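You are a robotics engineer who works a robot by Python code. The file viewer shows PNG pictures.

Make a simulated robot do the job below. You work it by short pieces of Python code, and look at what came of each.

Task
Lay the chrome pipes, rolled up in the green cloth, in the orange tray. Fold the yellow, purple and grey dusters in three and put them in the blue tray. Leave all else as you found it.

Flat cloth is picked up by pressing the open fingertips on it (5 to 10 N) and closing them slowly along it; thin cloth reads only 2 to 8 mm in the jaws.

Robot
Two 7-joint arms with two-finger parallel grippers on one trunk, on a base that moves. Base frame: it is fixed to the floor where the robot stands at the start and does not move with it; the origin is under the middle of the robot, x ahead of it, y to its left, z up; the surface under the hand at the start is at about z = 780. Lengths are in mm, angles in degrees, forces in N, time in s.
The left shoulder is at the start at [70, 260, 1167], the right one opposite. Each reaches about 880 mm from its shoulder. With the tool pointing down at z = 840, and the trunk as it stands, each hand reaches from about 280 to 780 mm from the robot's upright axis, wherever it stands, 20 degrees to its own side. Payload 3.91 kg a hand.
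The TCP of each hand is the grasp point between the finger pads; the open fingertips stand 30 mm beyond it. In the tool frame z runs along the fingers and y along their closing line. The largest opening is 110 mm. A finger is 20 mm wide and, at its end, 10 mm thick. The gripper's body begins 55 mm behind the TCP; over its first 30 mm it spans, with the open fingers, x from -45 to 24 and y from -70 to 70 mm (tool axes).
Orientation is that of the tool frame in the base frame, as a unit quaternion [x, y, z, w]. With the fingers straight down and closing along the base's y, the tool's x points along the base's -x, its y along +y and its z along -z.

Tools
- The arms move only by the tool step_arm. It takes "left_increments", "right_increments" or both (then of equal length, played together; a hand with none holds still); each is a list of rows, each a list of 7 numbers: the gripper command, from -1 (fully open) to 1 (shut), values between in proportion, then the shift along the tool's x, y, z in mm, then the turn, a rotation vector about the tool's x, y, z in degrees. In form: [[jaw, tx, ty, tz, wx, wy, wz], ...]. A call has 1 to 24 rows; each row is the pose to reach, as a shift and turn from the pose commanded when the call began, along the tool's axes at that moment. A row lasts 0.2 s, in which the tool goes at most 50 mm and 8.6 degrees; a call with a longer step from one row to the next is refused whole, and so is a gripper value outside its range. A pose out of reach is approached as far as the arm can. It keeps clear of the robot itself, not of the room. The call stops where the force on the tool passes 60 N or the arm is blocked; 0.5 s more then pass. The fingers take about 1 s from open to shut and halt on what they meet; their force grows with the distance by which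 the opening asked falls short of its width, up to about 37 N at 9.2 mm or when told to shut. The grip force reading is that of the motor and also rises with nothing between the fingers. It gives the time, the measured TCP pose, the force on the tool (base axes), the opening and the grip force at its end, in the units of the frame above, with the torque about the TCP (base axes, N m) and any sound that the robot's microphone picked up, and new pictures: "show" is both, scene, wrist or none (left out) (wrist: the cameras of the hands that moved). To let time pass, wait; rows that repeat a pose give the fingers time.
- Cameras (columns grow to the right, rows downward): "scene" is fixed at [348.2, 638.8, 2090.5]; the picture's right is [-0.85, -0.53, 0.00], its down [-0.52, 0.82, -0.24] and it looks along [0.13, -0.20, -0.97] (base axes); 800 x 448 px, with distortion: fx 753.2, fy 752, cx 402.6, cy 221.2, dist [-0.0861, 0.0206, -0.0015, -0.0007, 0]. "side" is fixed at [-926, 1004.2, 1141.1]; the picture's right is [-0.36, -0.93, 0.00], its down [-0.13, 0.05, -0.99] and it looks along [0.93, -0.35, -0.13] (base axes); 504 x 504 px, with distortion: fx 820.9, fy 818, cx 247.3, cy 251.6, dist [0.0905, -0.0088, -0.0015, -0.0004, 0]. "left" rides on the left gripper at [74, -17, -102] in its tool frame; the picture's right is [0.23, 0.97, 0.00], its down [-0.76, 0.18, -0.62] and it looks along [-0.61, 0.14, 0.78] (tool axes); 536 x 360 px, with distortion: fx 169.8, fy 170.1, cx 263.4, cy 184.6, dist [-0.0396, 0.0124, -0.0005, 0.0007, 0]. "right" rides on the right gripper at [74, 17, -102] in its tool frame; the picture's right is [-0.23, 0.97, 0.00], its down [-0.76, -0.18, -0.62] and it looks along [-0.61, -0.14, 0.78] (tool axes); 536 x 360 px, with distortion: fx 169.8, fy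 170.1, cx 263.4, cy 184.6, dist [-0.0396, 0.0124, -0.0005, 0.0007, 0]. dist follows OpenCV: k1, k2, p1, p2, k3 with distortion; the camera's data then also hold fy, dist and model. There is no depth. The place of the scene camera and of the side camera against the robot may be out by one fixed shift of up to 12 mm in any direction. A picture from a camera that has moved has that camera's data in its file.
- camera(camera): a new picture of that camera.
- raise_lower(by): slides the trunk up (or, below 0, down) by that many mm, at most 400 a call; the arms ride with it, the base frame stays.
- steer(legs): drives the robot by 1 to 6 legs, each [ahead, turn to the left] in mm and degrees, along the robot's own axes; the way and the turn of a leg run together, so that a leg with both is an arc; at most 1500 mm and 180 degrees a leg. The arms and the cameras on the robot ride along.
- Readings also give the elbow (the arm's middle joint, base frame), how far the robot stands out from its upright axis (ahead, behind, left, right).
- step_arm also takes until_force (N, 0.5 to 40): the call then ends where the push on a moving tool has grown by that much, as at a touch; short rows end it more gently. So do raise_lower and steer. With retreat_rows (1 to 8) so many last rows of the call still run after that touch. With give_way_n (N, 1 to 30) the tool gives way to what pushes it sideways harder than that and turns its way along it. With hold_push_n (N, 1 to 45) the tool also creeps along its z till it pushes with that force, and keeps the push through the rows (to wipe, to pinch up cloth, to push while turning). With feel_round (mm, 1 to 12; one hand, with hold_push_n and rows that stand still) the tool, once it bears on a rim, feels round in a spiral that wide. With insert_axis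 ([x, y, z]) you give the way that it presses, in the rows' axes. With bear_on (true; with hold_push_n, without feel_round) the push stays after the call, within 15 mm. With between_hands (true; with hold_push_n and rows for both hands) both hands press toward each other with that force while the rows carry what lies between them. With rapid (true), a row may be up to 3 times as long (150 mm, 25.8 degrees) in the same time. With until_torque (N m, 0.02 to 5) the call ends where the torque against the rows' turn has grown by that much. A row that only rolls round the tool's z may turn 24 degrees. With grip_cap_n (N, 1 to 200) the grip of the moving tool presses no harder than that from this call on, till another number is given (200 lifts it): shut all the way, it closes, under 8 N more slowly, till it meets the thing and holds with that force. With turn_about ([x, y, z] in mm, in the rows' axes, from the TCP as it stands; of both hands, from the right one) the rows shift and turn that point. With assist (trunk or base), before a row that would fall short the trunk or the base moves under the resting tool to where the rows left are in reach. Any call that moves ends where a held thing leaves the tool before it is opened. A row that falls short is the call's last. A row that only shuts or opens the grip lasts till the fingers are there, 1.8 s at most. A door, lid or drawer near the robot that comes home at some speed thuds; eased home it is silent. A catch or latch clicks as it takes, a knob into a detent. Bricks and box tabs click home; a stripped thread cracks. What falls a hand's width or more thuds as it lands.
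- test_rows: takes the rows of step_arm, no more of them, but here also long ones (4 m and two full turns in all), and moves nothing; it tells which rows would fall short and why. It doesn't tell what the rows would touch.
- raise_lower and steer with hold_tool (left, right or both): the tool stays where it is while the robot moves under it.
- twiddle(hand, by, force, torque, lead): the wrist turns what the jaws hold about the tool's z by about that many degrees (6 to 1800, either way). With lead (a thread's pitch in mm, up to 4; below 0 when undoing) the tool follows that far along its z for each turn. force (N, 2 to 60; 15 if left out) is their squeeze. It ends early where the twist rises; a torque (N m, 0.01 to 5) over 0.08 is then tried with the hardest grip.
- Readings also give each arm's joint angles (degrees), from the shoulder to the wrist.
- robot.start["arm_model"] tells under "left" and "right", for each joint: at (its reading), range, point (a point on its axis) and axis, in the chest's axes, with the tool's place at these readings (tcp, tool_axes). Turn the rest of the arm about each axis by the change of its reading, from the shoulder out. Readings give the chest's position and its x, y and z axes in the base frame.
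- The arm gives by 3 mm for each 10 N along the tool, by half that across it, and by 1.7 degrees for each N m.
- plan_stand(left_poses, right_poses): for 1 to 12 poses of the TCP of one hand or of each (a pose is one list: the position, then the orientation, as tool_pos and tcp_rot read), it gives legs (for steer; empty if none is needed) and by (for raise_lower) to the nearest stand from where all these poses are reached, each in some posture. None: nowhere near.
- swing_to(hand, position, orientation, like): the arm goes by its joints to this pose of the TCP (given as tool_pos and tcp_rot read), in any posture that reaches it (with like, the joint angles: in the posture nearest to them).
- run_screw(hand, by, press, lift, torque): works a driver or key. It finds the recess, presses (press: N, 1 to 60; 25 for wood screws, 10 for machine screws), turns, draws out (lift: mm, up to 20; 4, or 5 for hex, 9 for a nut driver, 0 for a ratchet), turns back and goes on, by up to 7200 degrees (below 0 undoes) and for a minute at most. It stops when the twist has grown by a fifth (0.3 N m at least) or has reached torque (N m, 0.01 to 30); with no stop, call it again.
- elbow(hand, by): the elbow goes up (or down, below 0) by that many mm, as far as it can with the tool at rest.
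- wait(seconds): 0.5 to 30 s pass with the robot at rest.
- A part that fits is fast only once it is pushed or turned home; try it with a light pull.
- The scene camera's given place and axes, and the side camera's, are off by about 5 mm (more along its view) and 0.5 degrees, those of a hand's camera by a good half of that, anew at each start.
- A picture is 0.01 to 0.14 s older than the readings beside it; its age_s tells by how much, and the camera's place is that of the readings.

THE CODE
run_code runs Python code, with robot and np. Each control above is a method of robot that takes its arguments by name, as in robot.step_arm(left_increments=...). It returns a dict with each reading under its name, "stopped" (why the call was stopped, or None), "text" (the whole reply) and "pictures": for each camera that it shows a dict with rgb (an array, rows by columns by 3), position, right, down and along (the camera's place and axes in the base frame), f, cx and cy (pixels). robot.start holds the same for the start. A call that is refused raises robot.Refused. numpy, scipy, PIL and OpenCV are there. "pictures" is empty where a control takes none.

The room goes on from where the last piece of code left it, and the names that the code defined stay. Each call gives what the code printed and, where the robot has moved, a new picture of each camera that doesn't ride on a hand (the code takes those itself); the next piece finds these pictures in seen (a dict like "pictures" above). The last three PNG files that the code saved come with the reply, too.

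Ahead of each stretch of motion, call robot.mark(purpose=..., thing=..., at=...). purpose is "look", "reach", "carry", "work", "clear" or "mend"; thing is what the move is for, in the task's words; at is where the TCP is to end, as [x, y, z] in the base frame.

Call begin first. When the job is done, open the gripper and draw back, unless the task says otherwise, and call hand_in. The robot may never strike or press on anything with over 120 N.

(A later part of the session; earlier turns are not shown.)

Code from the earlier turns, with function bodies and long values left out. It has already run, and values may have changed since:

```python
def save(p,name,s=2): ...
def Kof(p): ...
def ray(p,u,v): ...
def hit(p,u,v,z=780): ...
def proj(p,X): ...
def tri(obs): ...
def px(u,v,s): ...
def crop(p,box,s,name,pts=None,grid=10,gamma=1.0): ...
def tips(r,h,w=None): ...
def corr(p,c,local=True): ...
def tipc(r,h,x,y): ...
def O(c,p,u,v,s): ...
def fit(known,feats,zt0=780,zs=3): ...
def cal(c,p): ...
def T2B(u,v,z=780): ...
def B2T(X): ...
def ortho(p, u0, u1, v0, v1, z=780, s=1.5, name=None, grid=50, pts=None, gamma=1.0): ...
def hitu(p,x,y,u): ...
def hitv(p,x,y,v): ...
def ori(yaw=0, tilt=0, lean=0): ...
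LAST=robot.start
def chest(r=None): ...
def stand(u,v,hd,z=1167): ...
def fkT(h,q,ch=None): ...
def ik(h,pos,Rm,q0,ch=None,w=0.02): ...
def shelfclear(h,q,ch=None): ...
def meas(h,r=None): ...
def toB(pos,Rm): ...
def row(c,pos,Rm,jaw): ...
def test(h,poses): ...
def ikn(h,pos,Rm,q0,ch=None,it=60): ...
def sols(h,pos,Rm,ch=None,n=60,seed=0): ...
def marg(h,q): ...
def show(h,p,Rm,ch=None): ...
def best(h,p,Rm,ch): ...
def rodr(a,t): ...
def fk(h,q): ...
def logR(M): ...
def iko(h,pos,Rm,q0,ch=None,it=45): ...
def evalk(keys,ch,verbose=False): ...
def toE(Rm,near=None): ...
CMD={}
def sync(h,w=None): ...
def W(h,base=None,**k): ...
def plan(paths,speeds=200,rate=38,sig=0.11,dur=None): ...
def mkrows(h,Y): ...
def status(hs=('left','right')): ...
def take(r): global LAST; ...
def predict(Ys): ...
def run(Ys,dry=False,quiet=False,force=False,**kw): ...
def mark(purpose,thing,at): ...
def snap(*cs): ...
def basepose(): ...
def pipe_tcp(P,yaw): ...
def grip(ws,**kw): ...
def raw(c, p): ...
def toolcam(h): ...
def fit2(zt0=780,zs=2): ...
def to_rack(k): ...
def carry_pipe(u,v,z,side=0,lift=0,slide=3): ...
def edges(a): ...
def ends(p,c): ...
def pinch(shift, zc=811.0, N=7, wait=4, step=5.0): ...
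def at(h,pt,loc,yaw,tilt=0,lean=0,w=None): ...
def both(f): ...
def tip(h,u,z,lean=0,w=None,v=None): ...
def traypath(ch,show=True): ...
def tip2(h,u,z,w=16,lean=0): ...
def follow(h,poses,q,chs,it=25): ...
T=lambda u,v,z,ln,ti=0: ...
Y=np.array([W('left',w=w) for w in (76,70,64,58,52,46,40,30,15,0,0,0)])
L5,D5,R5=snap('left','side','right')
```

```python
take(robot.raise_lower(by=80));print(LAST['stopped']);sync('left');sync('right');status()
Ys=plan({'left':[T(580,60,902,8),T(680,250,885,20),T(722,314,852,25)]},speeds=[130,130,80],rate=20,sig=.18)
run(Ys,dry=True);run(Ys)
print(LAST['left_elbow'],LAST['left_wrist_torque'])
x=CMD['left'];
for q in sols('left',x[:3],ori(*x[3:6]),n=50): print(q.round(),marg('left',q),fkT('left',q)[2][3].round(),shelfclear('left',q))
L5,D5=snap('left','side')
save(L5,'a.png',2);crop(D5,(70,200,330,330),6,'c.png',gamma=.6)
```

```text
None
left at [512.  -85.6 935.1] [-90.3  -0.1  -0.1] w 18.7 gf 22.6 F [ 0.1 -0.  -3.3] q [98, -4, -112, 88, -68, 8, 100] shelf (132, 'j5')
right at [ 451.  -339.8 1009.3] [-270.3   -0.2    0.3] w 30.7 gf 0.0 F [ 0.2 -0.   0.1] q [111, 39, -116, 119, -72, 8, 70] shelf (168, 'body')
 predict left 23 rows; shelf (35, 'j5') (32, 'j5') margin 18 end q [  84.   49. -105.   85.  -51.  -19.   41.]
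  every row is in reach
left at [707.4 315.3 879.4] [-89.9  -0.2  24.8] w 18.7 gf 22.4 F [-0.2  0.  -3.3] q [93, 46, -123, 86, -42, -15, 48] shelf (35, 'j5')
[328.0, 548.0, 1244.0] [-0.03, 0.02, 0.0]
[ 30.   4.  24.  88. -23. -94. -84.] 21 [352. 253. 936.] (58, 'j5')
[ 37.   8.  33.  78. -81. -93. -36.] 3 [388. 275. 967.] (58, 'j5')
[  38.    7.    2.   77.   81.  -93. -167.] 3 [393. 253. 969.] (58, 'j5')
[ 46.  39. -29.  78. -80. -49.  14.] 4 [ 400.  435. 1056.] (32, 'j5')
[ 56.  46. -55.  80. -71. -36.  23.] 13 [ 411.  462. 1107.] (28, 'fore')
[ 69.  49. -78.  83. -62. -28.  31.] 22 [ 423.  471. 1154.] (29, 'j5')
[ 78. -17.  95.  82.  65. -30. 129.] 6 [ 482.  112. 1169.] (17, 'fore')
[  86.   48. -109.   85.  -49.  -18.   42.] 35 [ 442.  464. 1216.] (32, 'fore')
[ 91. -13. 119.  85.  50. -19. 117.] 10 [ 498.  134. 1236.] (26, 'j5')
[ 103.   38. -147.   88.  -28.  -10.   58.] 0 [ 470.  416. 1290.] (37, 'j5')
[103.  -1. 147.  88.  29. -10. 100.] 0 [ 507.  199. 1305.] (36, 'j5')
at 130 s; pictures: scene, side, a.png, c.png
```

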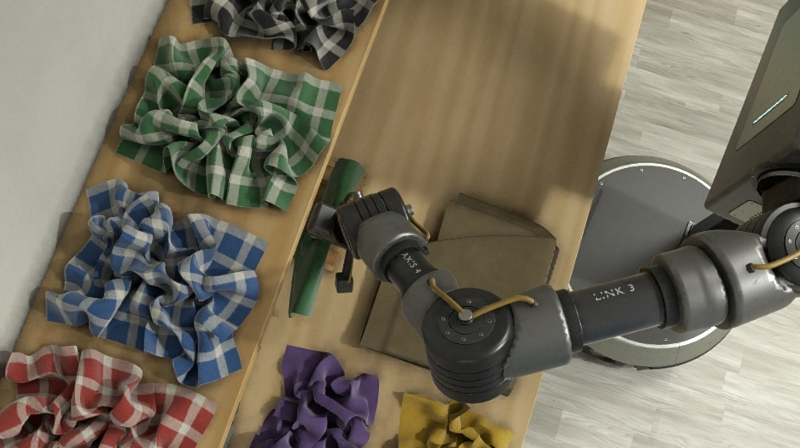

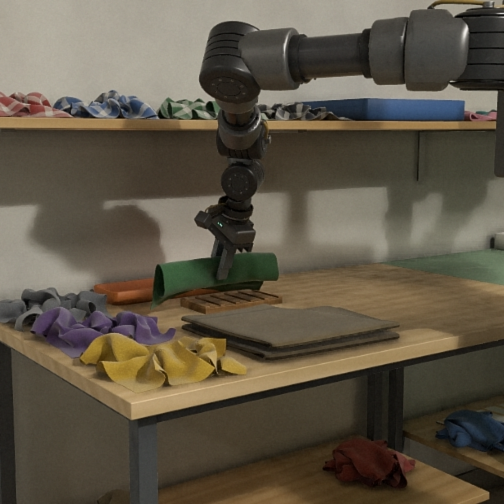

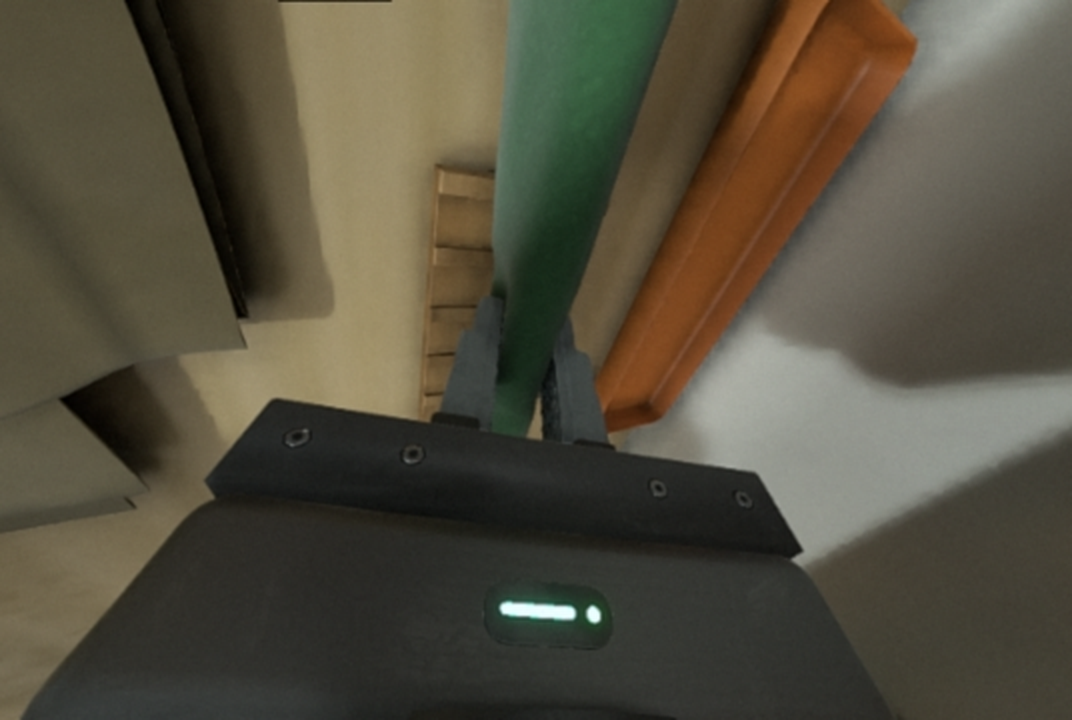

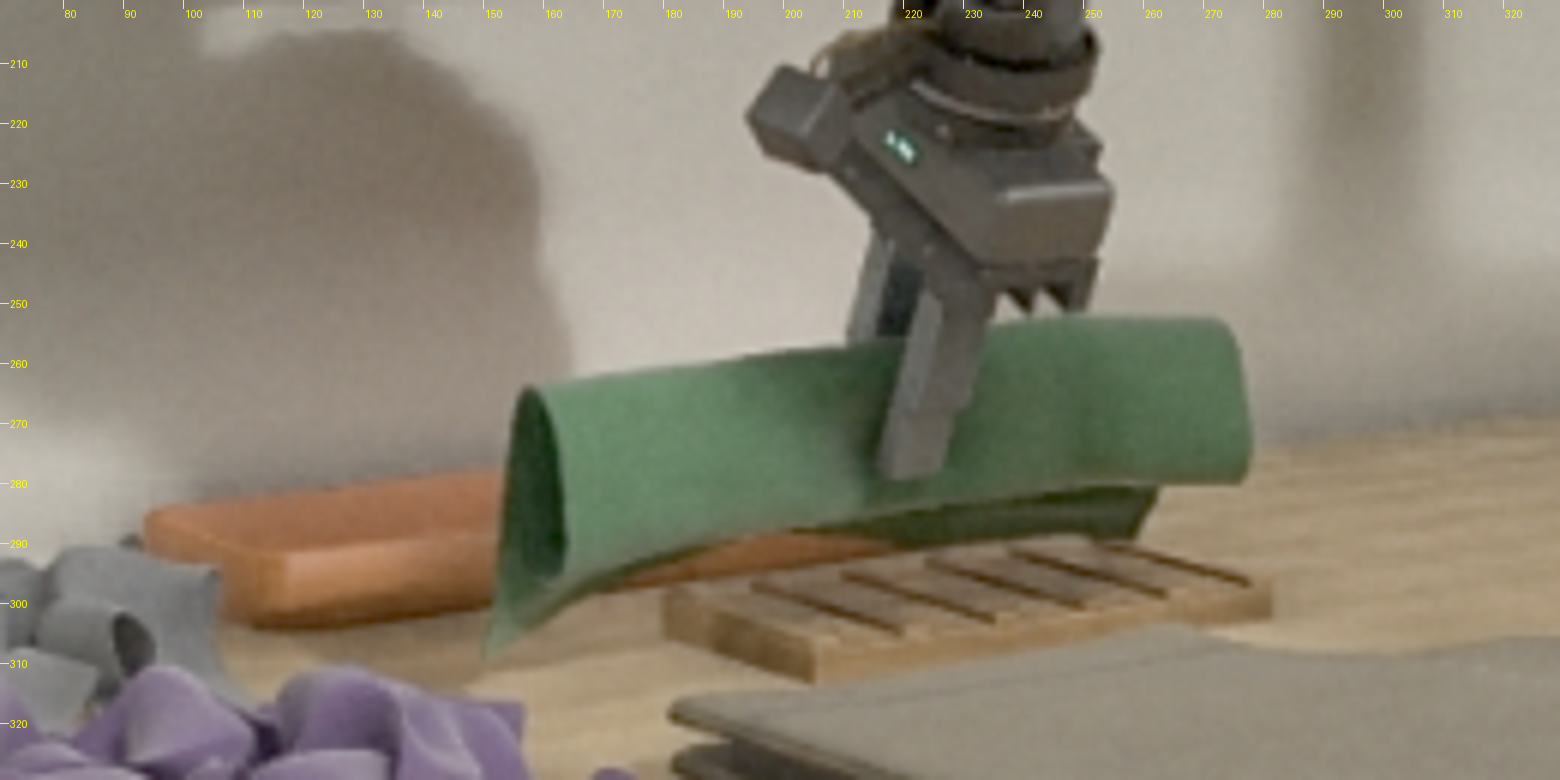

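```python
def selfmotion(h,x,q,ch=None,n=140,sgn=None):
    ch=ch or chest();c,Rc=ch;pl=Rc.T@(x[:3]-c);Rl=Rc.T@ori(*x[3:6]);q=np.array(q,float);prev=None;out=[]
    for i in range(n):
        for k in range(4):
            t,Rq,pts,ax=fk(h,q);e=np.r_[pl-t,200*logR(Rl@Rq.T)];J=np.vstack([np.cross(ax,t-pts).T,200*ax.T]);q=q+np.degrees(np.linalg.pinv(J)@e)
        nn=np.linalg.svd(J)[2][-1]
        if prev is None:
            if fk(h,q+nn)[2][3][2]>pts[3][2]: nn=-nn
        elif nn@prev<0: nn=-nn
        prev=nn;out.append(q.copy());q=q+2.5*nn
    return np.array(out)
Q=selfmotion('left',CMD['left'],LAST['left_joint angles'])
for q in Q[::8]: print(q.round(),marg('left',q),fkT('left',q)[2][3].round(),shelfclear('left',q))
print(Q[:,4].min())
ortho(L5,820,1000,100,520,z=808,s=3.5,name='a.png',grid=10,gamma=.7)
print('blue',[hitu(D5,x,y,712) for x,y in [(367.5,97.5),(464,99.5)]])
crop(D5,(290,85,504,135),7,'b.png',gamma=.7)
```

```text
[  93.   45. -123.   86.  -42.  -15.   48.] 24 [ 451.  452. 1243.] (34, 'fore')
[  85.   48. -108.   85.  -49.  -19.   42.] 35 [ 441.  464. 1213.] (32, 'fore')
[ 77.  49. -93.  84. -56. -23.  36.] 28 [ 431.  471. 1183.] (30, 'fore')
[ 68.  49. -77.  83. -62. -28.  31.] 22 [ 422.  471. 1153.] (29, 'j5')
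[ 60.  48. -62.  81. -68. -34.  26.] 16 [ 414.  467. 1122.] (28, 'fore')
[ 53.  44. -47.  80. -74. -40.  21.] 10 [ 407.  456. 1091.] (29, 'j5')
[ 47.  40. -32.  78. -79. -47.  15.] 5 [ 401.  438. 1061.] (31, 'fore')
[ 43.  34. -17.  76. -85. -56.   9.] -1 [ 397.  414. 1033.] (36, 'fore')
[ 40.  28.  -3.  75. -90. -65.   3.] -6 [ 395.  384. 1010.] (44, 'fore')
[ 39.  21.  10.  73. -93. -76.  -5.] -9 [396. 349. 994.] (57, 'j5')
[ 39.  15.  23.  73. -94. -86. -14.] -10 [398. 313. 983.] (58, 'j5')
[ 38.   9.  31.  75. -87. -92. -28.] -3 [394. 285. 973.] (58, 'j5')
[ 36.   7.  33.  79. -74. -94. -42.] 10 [383. 270. 961.] (58, 'j5')
[ 34.   5.  32.  83. -60. -94. -55.] 21 [372. 261. 951.] (58, 'j5')
[ 32.   4.  29.  86. -45. -94. -67.] 21 [362. 256. 943.] (58, 'j5')
[ 31.   4.  26.  88. -30. -94. -79.] 21 [354. 253. 938.] (58, 'j5')
[ 30.   4.  22.  89. -14. -94. -91.] 21 [349. 253. 934.] (58, 'j5')
[  29.    5.   17.   89.    2.  -94. -103.] 21 [348. 254. 933.] (58, 'j5')
-94.62790504834071
blue [array([ 712. ,  -78.9, 1209. ]), array([ 712. , -393.3, 1209.7])]
at 130 s; pictures: a.png, b.png
```

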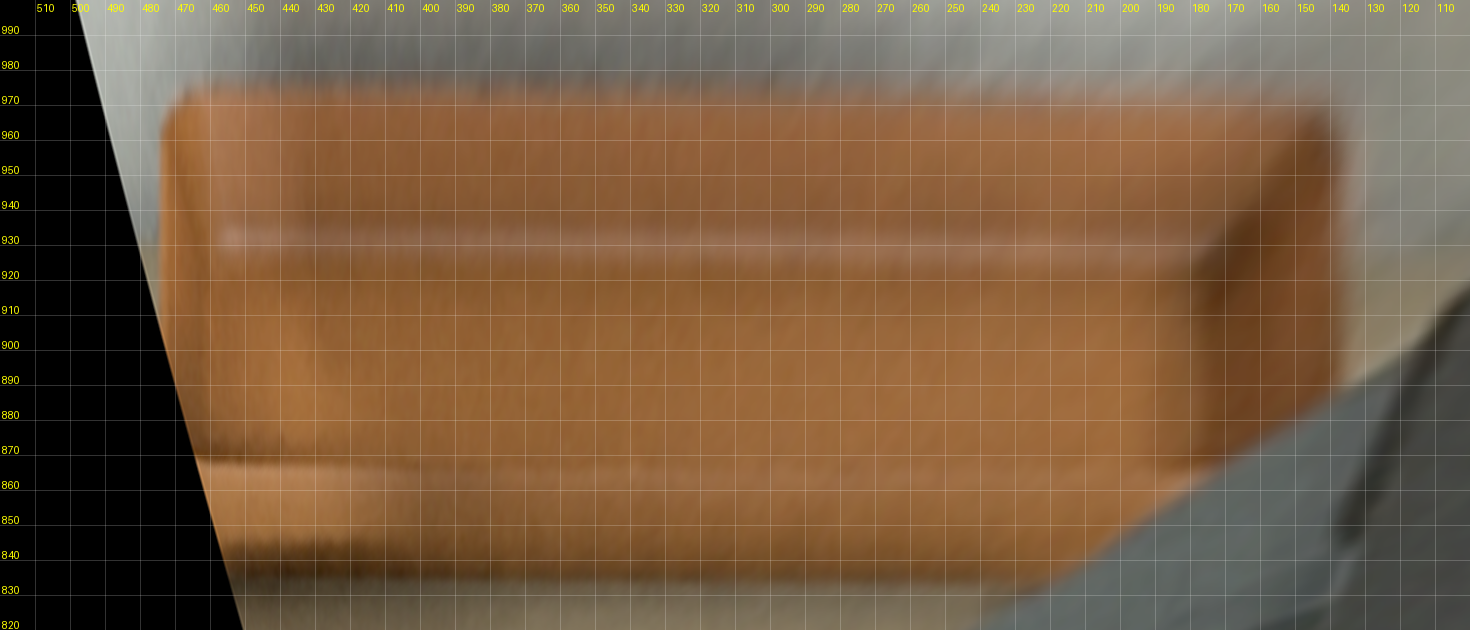

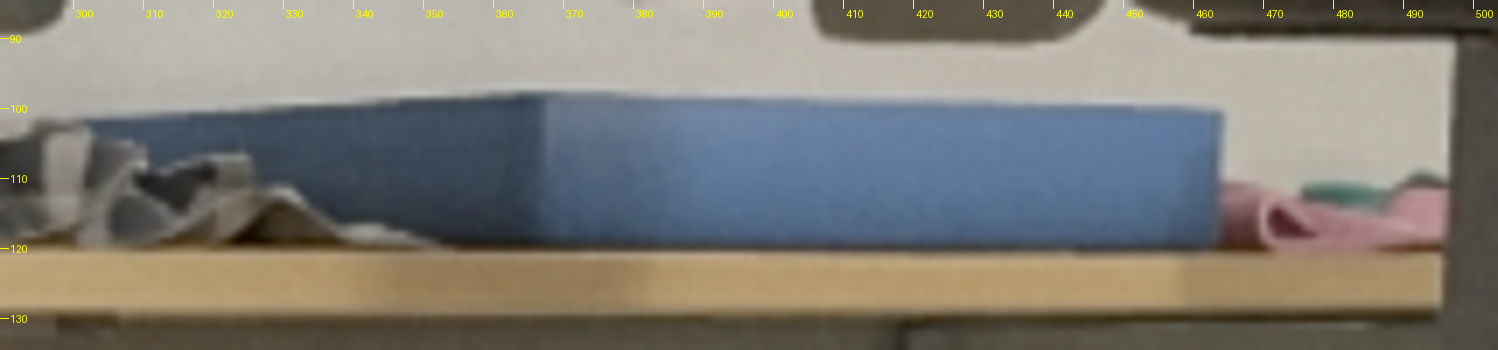

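```python
qn=np.array(LAST['left_joint angles'],float)
for zc in (1247,1320):
  for u,ln in [(722,35),(722,45),(770,35),(790,40),(810,40),(830,45)]:
    ch=stand(27.7,-5.4,-7.5,zc);x=T(u,310,842,ln);q,e=iko('left',x[:3],ori(*x[3:6]),qn,ch)
    Q=selfmotion('left',x,q,ch,n=110)
    print(zc,u,ln,'barrier',round(Q[:,4].min()),'shelf',min(shelfclear('left',k,ch) for k in Q[::6]),q.round())
print('elbow up')
for sd in [(27.7,-5.4,-7.5),(90,-14,-7.5)]:
  for zc in (1247,1167,1087):
    ch=stand(*sd,zc)
    for ln in (38,45):
        o=follow('left',[T(780,304,840,ln),T(860,304,836,ln),T(895,304,832,ln),T(915,304,803,ln-6)],qn,[ch]*4,45);print(sd,zc,ln,[k[:3] for k in o])
```

```text
1247 722 35 barrier -66 shelf (77, 'j5') [ 72.  52. -94.  90. -42. -33.  33.]
1247 722 45 barrier -39 shelf (131, 'j5') [ 55.  55. -77.  96. -28. -44.  16.]
1247 770 35 barrier -56 shelf (41, 'fore') [ 73.  47. -93.  78. -42. -28.  28.]
1247 790 40 barrier -44 shelf (53, 'fore') [ 67.  47. -85.  76. -36. -31.  19.]
1247 810 40 barrier -42 shelf (42, 'j5') [ 67.  44. -84.  70. -36. -29.  17.]
1247 830 45 barrier -32 shelf (60, 'j5') [ 61.  43. -76.  67. -29. -31.   7.]
1320 722 35 barrier -42 shelf (85, 'j5') [ 56.  49. -82.  81. -34. -35.  19.]
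1320 722 45 barrier -21 shelf (138, 'j5') [ 41.  50. -68.  86. -16. -42.   0.]
1320 770 35 barrier -39 shelf (48, 'fore') [ 59.  43. -82.  68. -34. -29.  15.]
1320 790 40 barrier -30 shelf (63, 'fore') [ 54.  42. -74.  66. -27. -30.   6.]
1320 810 40 barrier -29 shelf (50, 'j5') [ 56.  39. -75.  59. -27. -27.   4.]
1320 830 45 barrier -21 shelf (57, 'fore') [ 54.  37. -73.  55. -20. -26.  -2.]
elbow up
(27.7, -5.4, -7.5) 1247 38 [(46, 50, 1145), (46, 18, 1138), (23, 12, 1146), (-99, 52, 1094)]
(27.7, -5.4, -7.5) 1247 45 [(55, 90, 1109), (54, 53, 1106), (36, 45, 1112), (-99, 54, 1119)]
(27.7, -5.4, -7.5) 1167 38 [(38, 45, 1135), (40, 15, 1120), (38, 14, 1115), (-99, 52, 1090)]
(27.7, -5.4, -7.5) 1167 45 [(44, 79, 1104), (47, 45, 1090), (48, 44, 1085), (21, 45, 1094)]
(27.7, -5.4, -7.5) 1087 38 [(31, 47, 1121), (34, 14, 1102), (36, 17, 1091), (7, 49, 1062)]
(27.7, -5.4, -7.5) 1087 45 [(36, 75, 1095), (39, 41, 1077), (41, 41, 1068), (32, 47, 1067)]
(90, -14, -7.5) 1247 38 [(45, 43, 1150), (47, 14, 1141), (47, 9, 1135), (33, 3, 1139)]
(90, -14, -7.5) 1247 45 [(48, 85, 1114), (56, 50, 1105), (56, 46, 1102), (44, 36, 1109)]
(90, -14, -7.5) 1167 38 [(36, 37, 1142), (39, 10, 1129), (40, 8, 1120), (38, 11, 1114)]
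(90, -14, -7.5) 1167 45 [(40, 71, 1110), (46, 41, 1097), (47, 40, 1090), (44, 38, 1090)]
(90, -14, -7.5) 1087 38 [(28, 39, 1129), (32, 10, 1113), (34, 11, 1104), (33, 18, 1093)]
(90, -14, -7.5) 1087 45 [(32, 67, 1103), (37, 35, 1087), (39, 36, 1078), (37, 40, 1074)]
at 130 s; pictures: none, as the robot has not moved
```

```python
run(plan({'left':[T(745,317,848,33)]},speeds=60,rate=15))
r=robot.elbow(hand='left',by=-330);take(r);print(r['stopped'],[l for l in r['text'].split('\n') if 'elbow' in l]);status(['left'])
D5,=snap('side');crop(D5,(70,200,330,330),5,'c.png',gamma=.6)
```

```text
left at [726.5 318.9 874.2] [-89.6   0.1  32.8] w 18.7 gf 21.9 F [-0.4  0.1 -3.1] q [90, 47, -123, 86, -34, -22, 44] shelf (49, 'j5')
None ['left_elbow: [262.0, 455.0, 976.0]', 'right_elbow: [444.0, -433.0, 1346.0]']
left at [726.4 318.7 874.3] [-89.9  -0.2  32.9] w 18.7 gf 22.3 F [-0.1 -0.2 -3.4] q [33, 26, 2, 80, -69, -67, -18] shelf (76, 'j5')
at 134 s; pictures: scene, side, c.png
```

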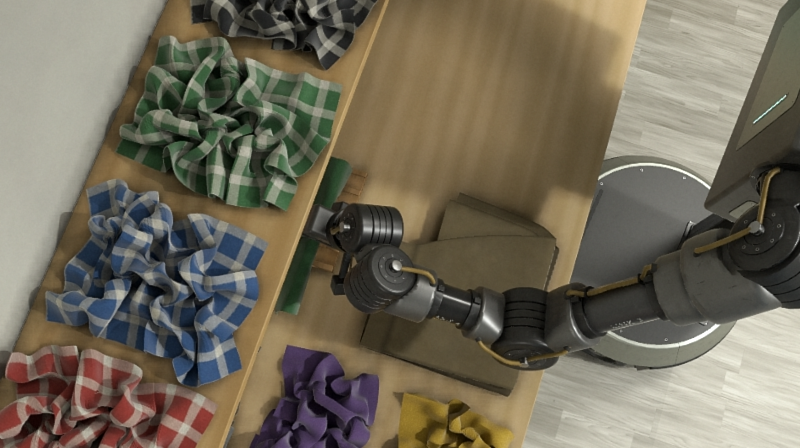

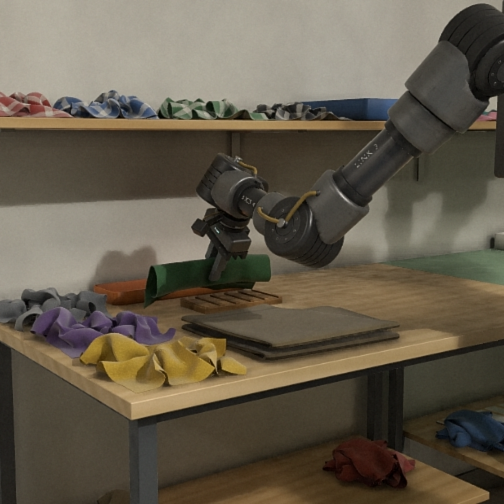

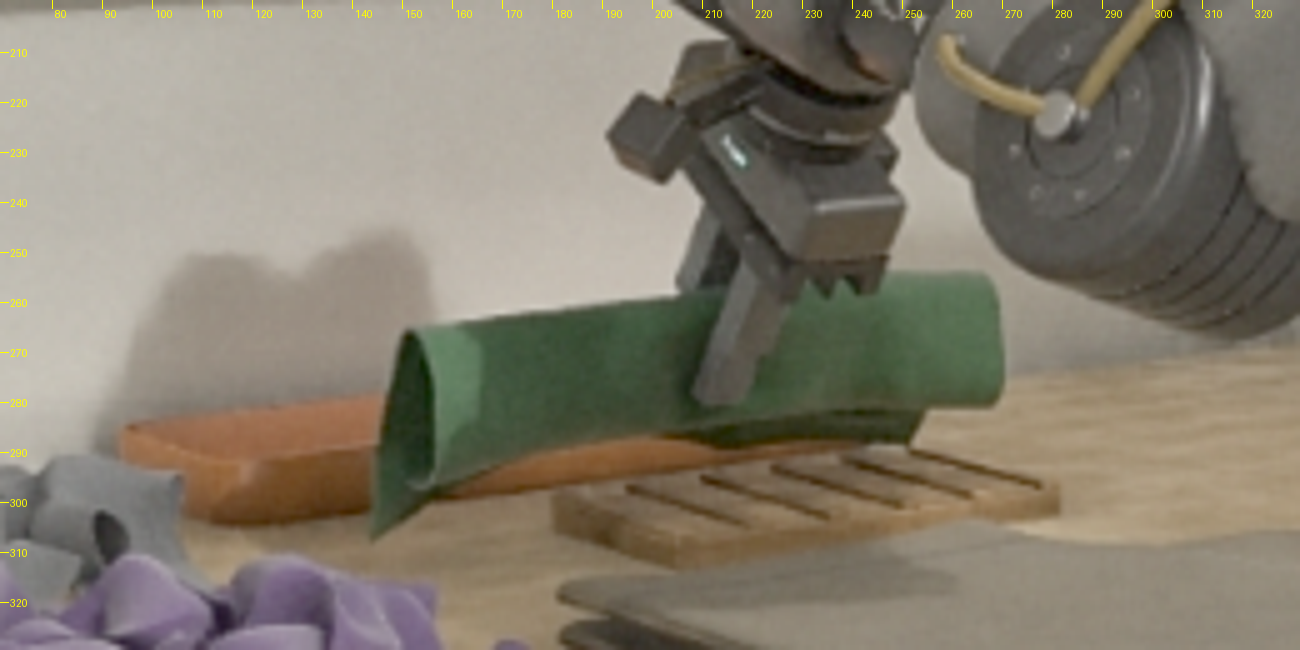

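```python
r=robot.elbow(hand='left',by=-70);take(r);print(r['stopped'],LAST['left_elbow']);status(['left'])
take(robot.steer(legs=[[95,0]]));print(LAST['stopped'],basepose());sync('left');sync('right');status()
L5,D5=snap('left','side');crop(D5,(70,200,330,330),6,'c.png',gamma=.6);save(L5,'a.png',2)
```

```text
None [268.0, 349.0, 932.0]
left at [726.1 318.2 874. ] [-89.9  -0.   32.9] w 18.7 gf 22.7 F [-0.3 -0.3 -3. ] q [28, 7, 24, 86, -36, -82, -71] shelf (76, 'j5')
None [120.4 -17.7  -8. ]
left at [817.1 307.8 874. ] [-89.7  -0.   32.9] w 18.7 gf 21.5 F [-0.3 -0.  -3.3] q [28, 8, 24, 86, -36, -82, -70] shelf (53, 'j5')
right at [ 543.1 -351.4 1009.9] [-270.1   -0.3    0.2] w 30.7 gf 0.1 F [ 0.1 -0.1 -0.1] q [111, 39, -116, 119, -72, 8, 70] shelf (80, 'body')
at 140 s; pictures: scene, side, c.png, a.png
```

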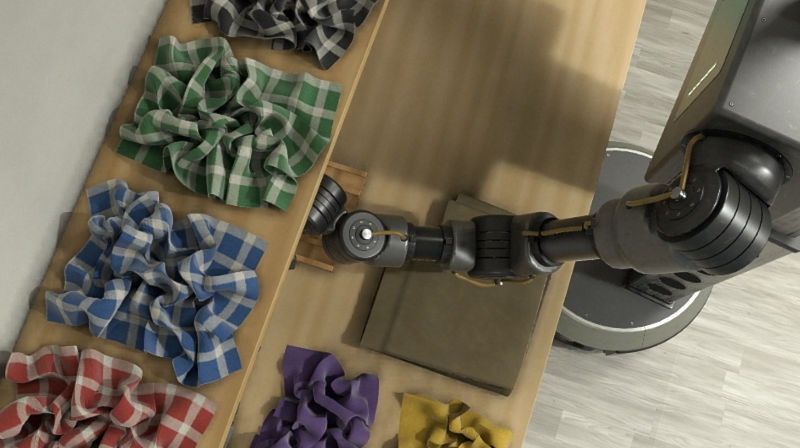

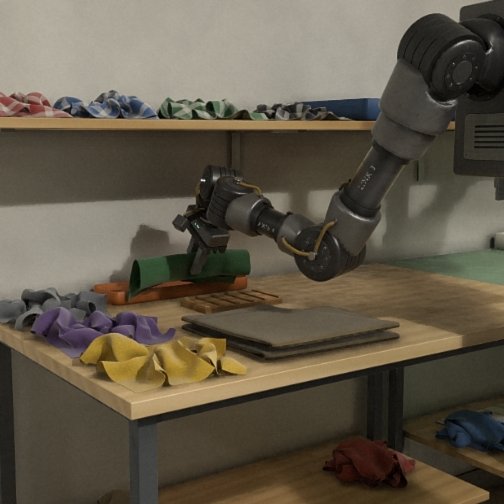

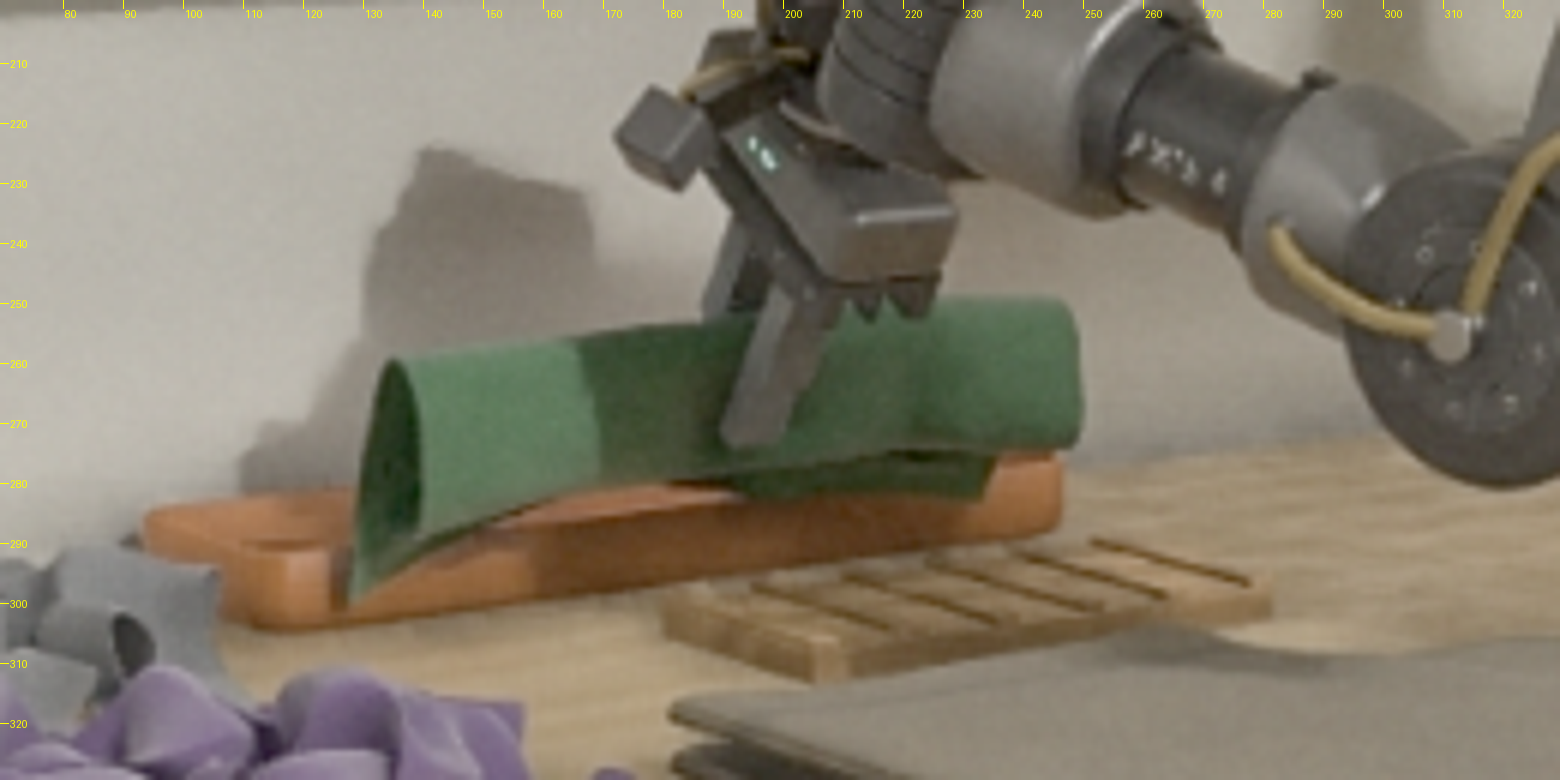

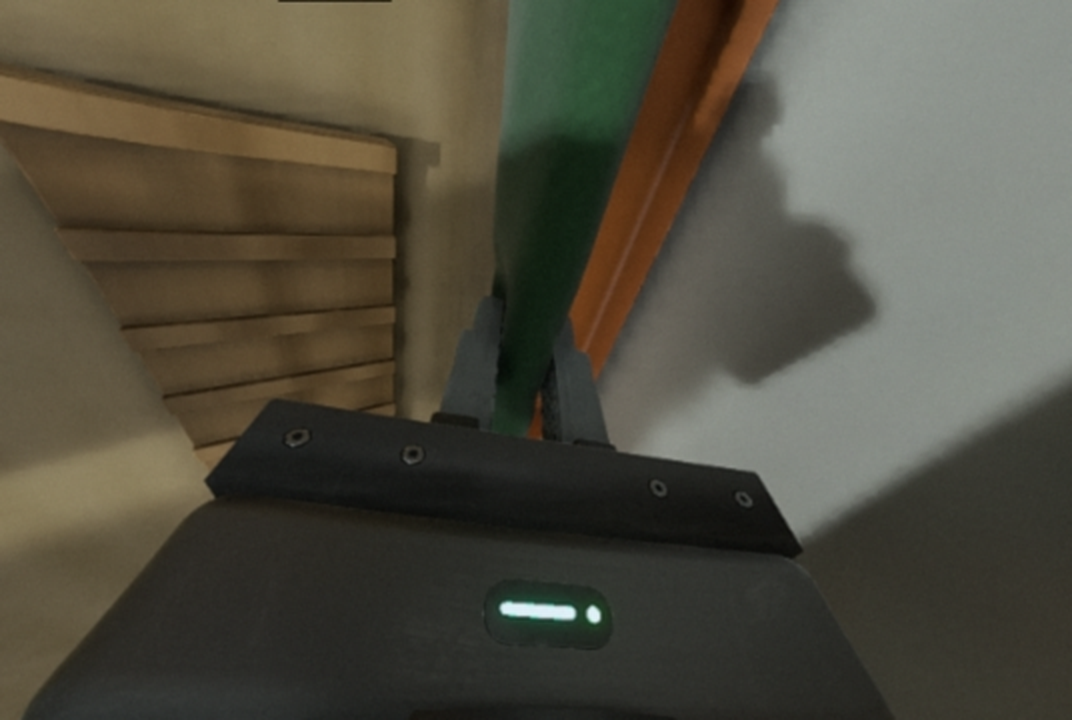

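```python
print([hitu(D5,*q) for q in [(135.5,259.5,822),(139.5,289,835),(128,300,850),(250,270,815),(233,282,850)]])
Ys=plan({'left':[T(870,305,841,28),T(893,304,836,24),T(899,304,822,21)]},speeds=[50,40,30],rate=15)
run(Ys,dry=True);run(Ys)
L5,D5=snap('left','side');crop(D5,(70,200,330,330),6,'c.png',gamma=.6);save(L5,'a.png',2)
```

```text
[array([822. , 443.4, 879.7]), array([835. , 429.1, 815.3]), array([850. , 448.1, 792. ]), array([815. , 165.7, 831.9]), array([850. , 187.6, 801.9])]
 predict left 12 rows; shelf (50, 'j5') (50, 'j5') margin 31 end q [ 46.  17.   7.  50. -37. -74. -60.]
  every row is in reach
left at [887.9 303.9 850.3] [-89.9  -0.3  21.3] w 18.7 gf 22.2 F [-0.2 -0.  -2.8] q [45, 14, 10, 54, -27, -77, -71] shelf (59, 'j5')
at 143 s; pictures: scene, side, c.png, a.png
```

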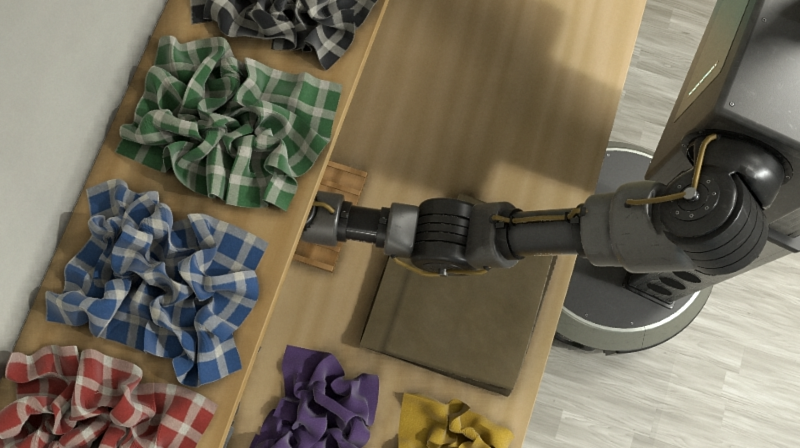

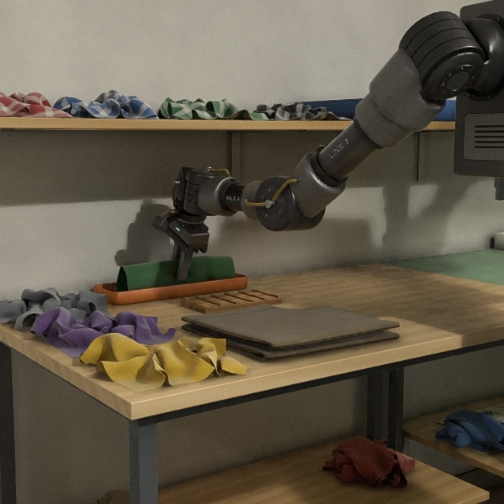

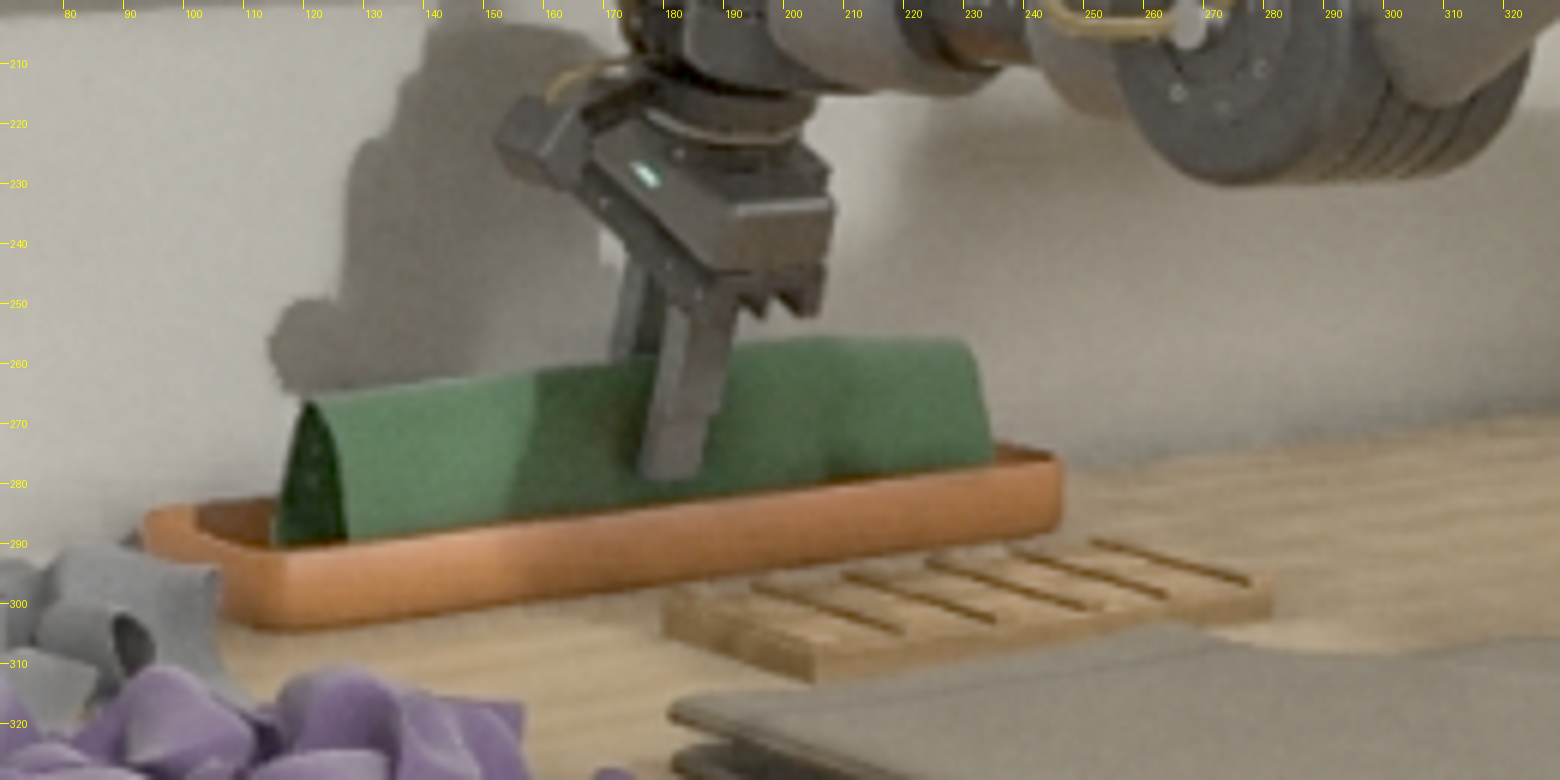

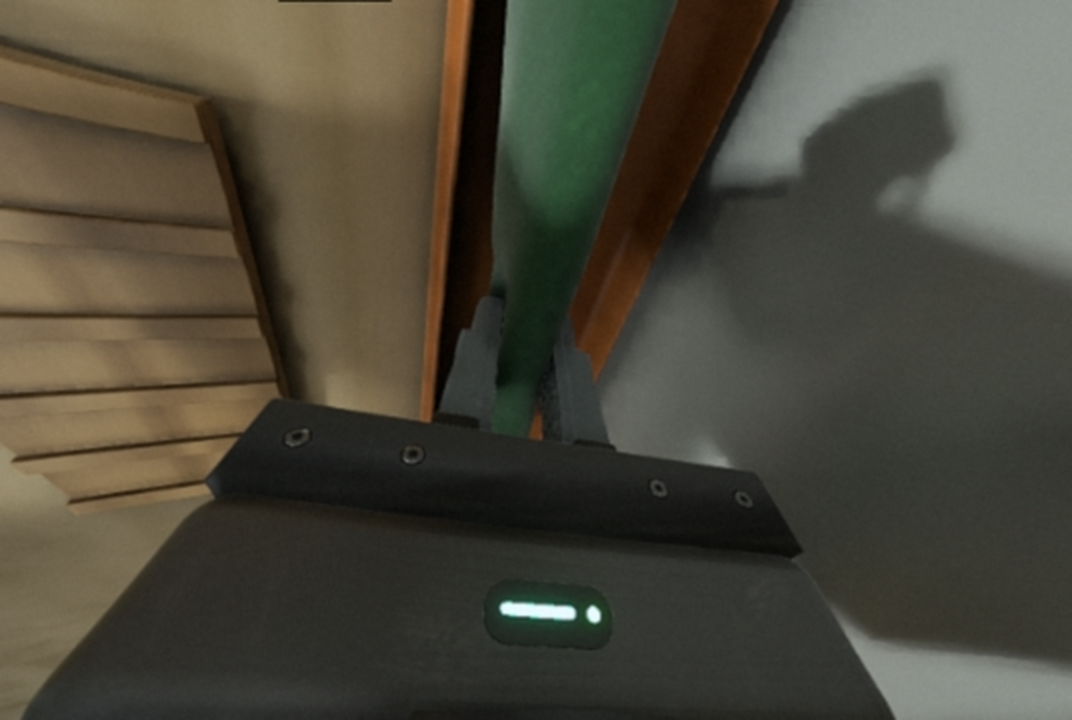

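```python
Ys=plan({'left':[T(904,304,813,18),T(914,304,807,15),T(916,304,797,14)]},speeds=18,rate=10,sig=0)
run(Ys,dry=True);run(Ys,until_force=5)
print(LAST['left_wrist_torque'])
L5,D5=snap('left','side');crop(D5,(70,200,330,330),6,'c.png',gamma=.6);save(L5,'a.png',2)
```

```text
predict left 10 rows; shelf (36, 'fore') (45, 'fore') margin 24 end q [ 57.  13.   8.  26.  -6. -70. -91.]
  every row is in reach
STOPPED stopped in row 10 (left hand): the force on the tool changed by as much as was asked; the commanded pose now lies on the row's line, as far along as the tool got
left at [906.1 303.7 836.2] [-90.   -0.1  14.8] w 18.5 gf 21.3 F [ 0.2  0.3 -1.4] q [56, 15, 4, 31, -21, -72, -76] shelf (44, 'fore')
[0.03, -0.04, -0.01]
at 145 s; pictures: scene, side, c.png, a.png
```

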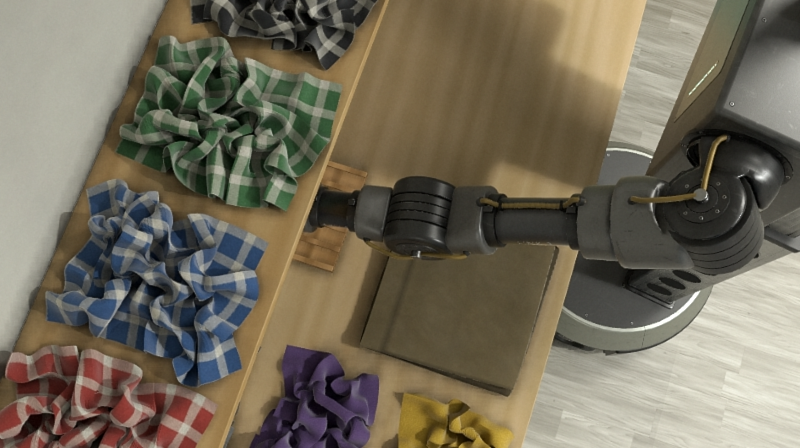

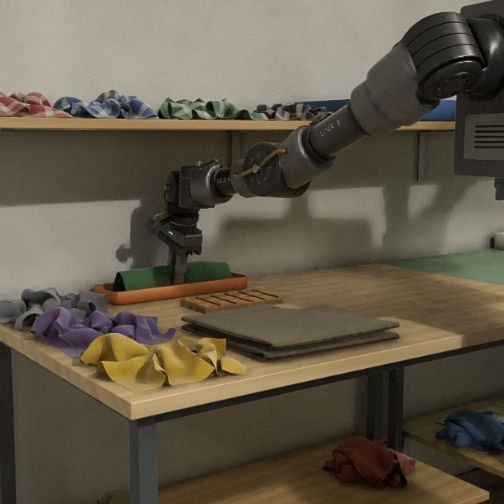

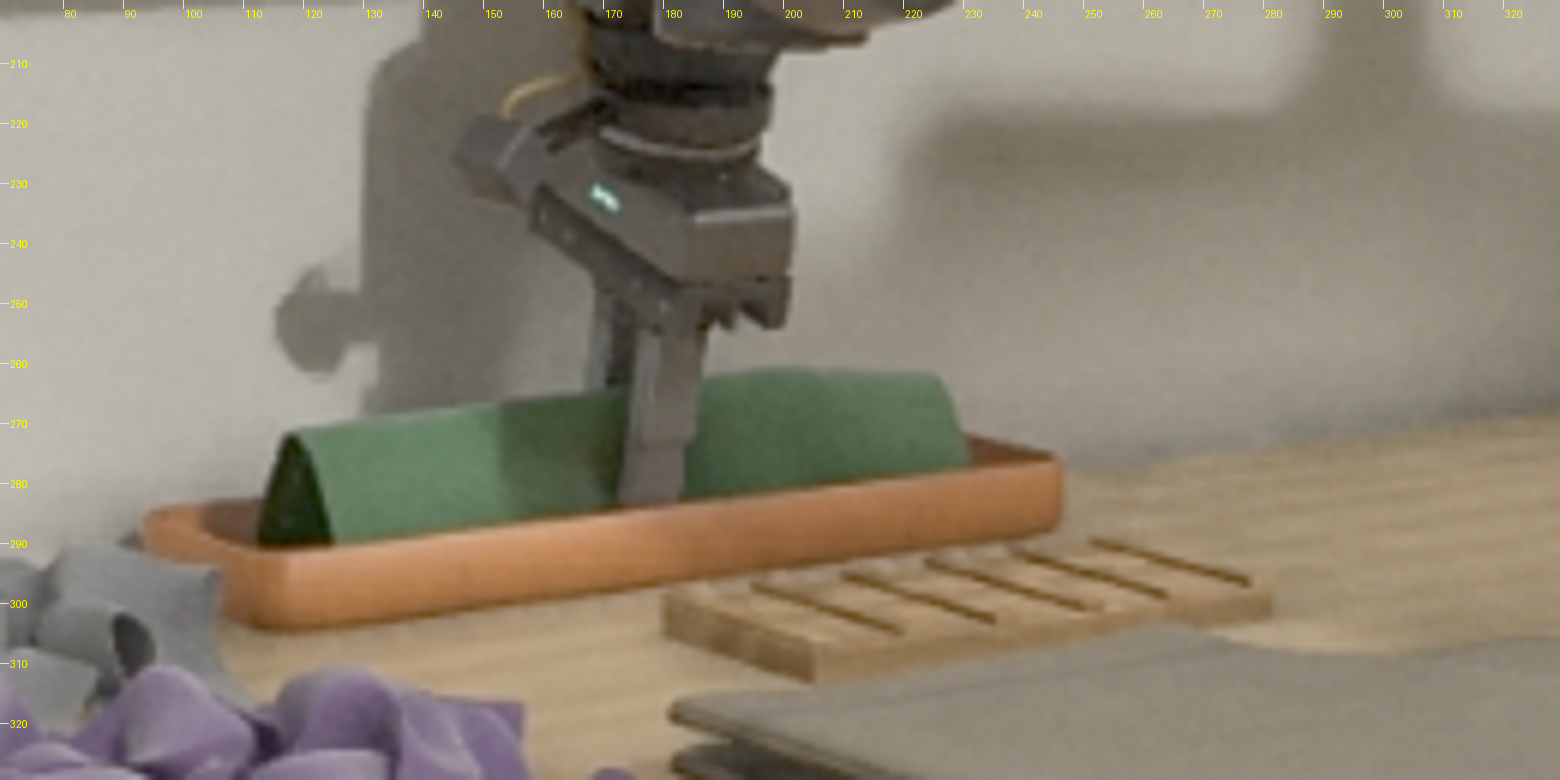

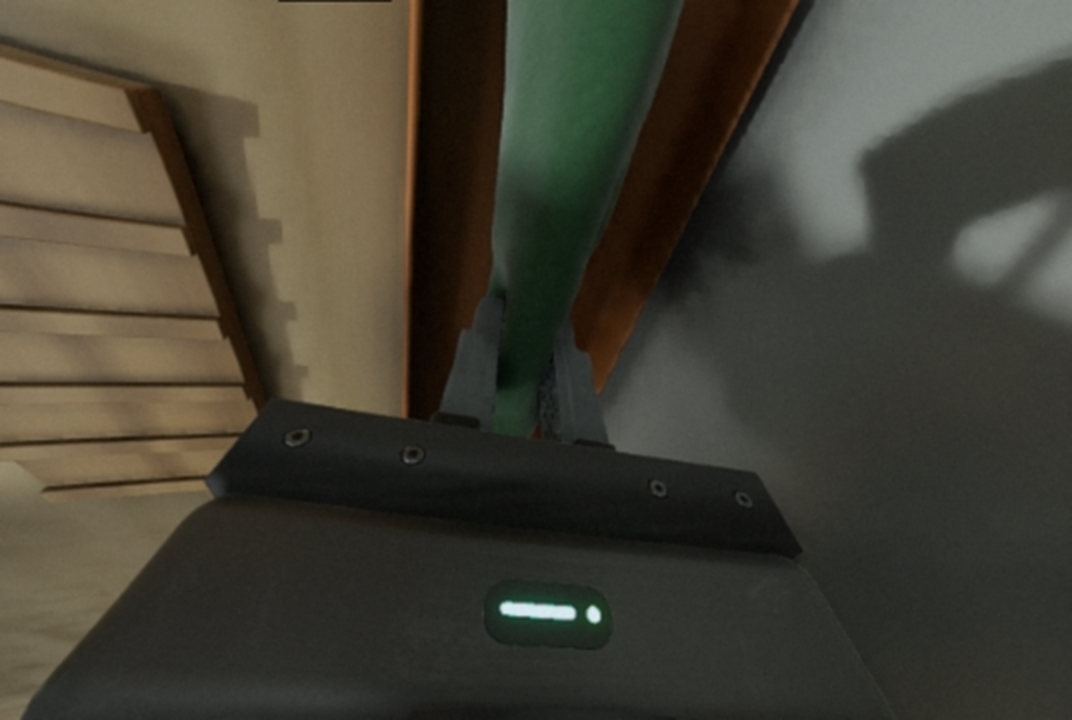

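```python
mark('clear','green cloth with the pipes',T(800,304,860,30))
Y=np.array([W('left',dz=-1.5,w=0),W('left',dz=-2.5,w=20)]+[W('left',dz=-2.5+.3*i,du=.3*i,w=w) for i,w in enumerate((24,28,32,36,41,46,51,56,56))])
run({'left':Y})
L5,D5=snap('left','side');crop(D5,(70,200,330,330),6,'c.png',gamma=.6);crop(L5,(150,0,420,230),5,'a.png',gamma=.55)
```

```text
left at [908.3 304.4 835.7] [-89.9   0.   14.2] w 56.4 gf 0.2 F [-0.7 -0.1 -0.3] q [57, 15, 4, 27, -20, -70, -77] shelf (38, 'fore')
at 148 s; pictures: scene, side, c.png, a.png
```

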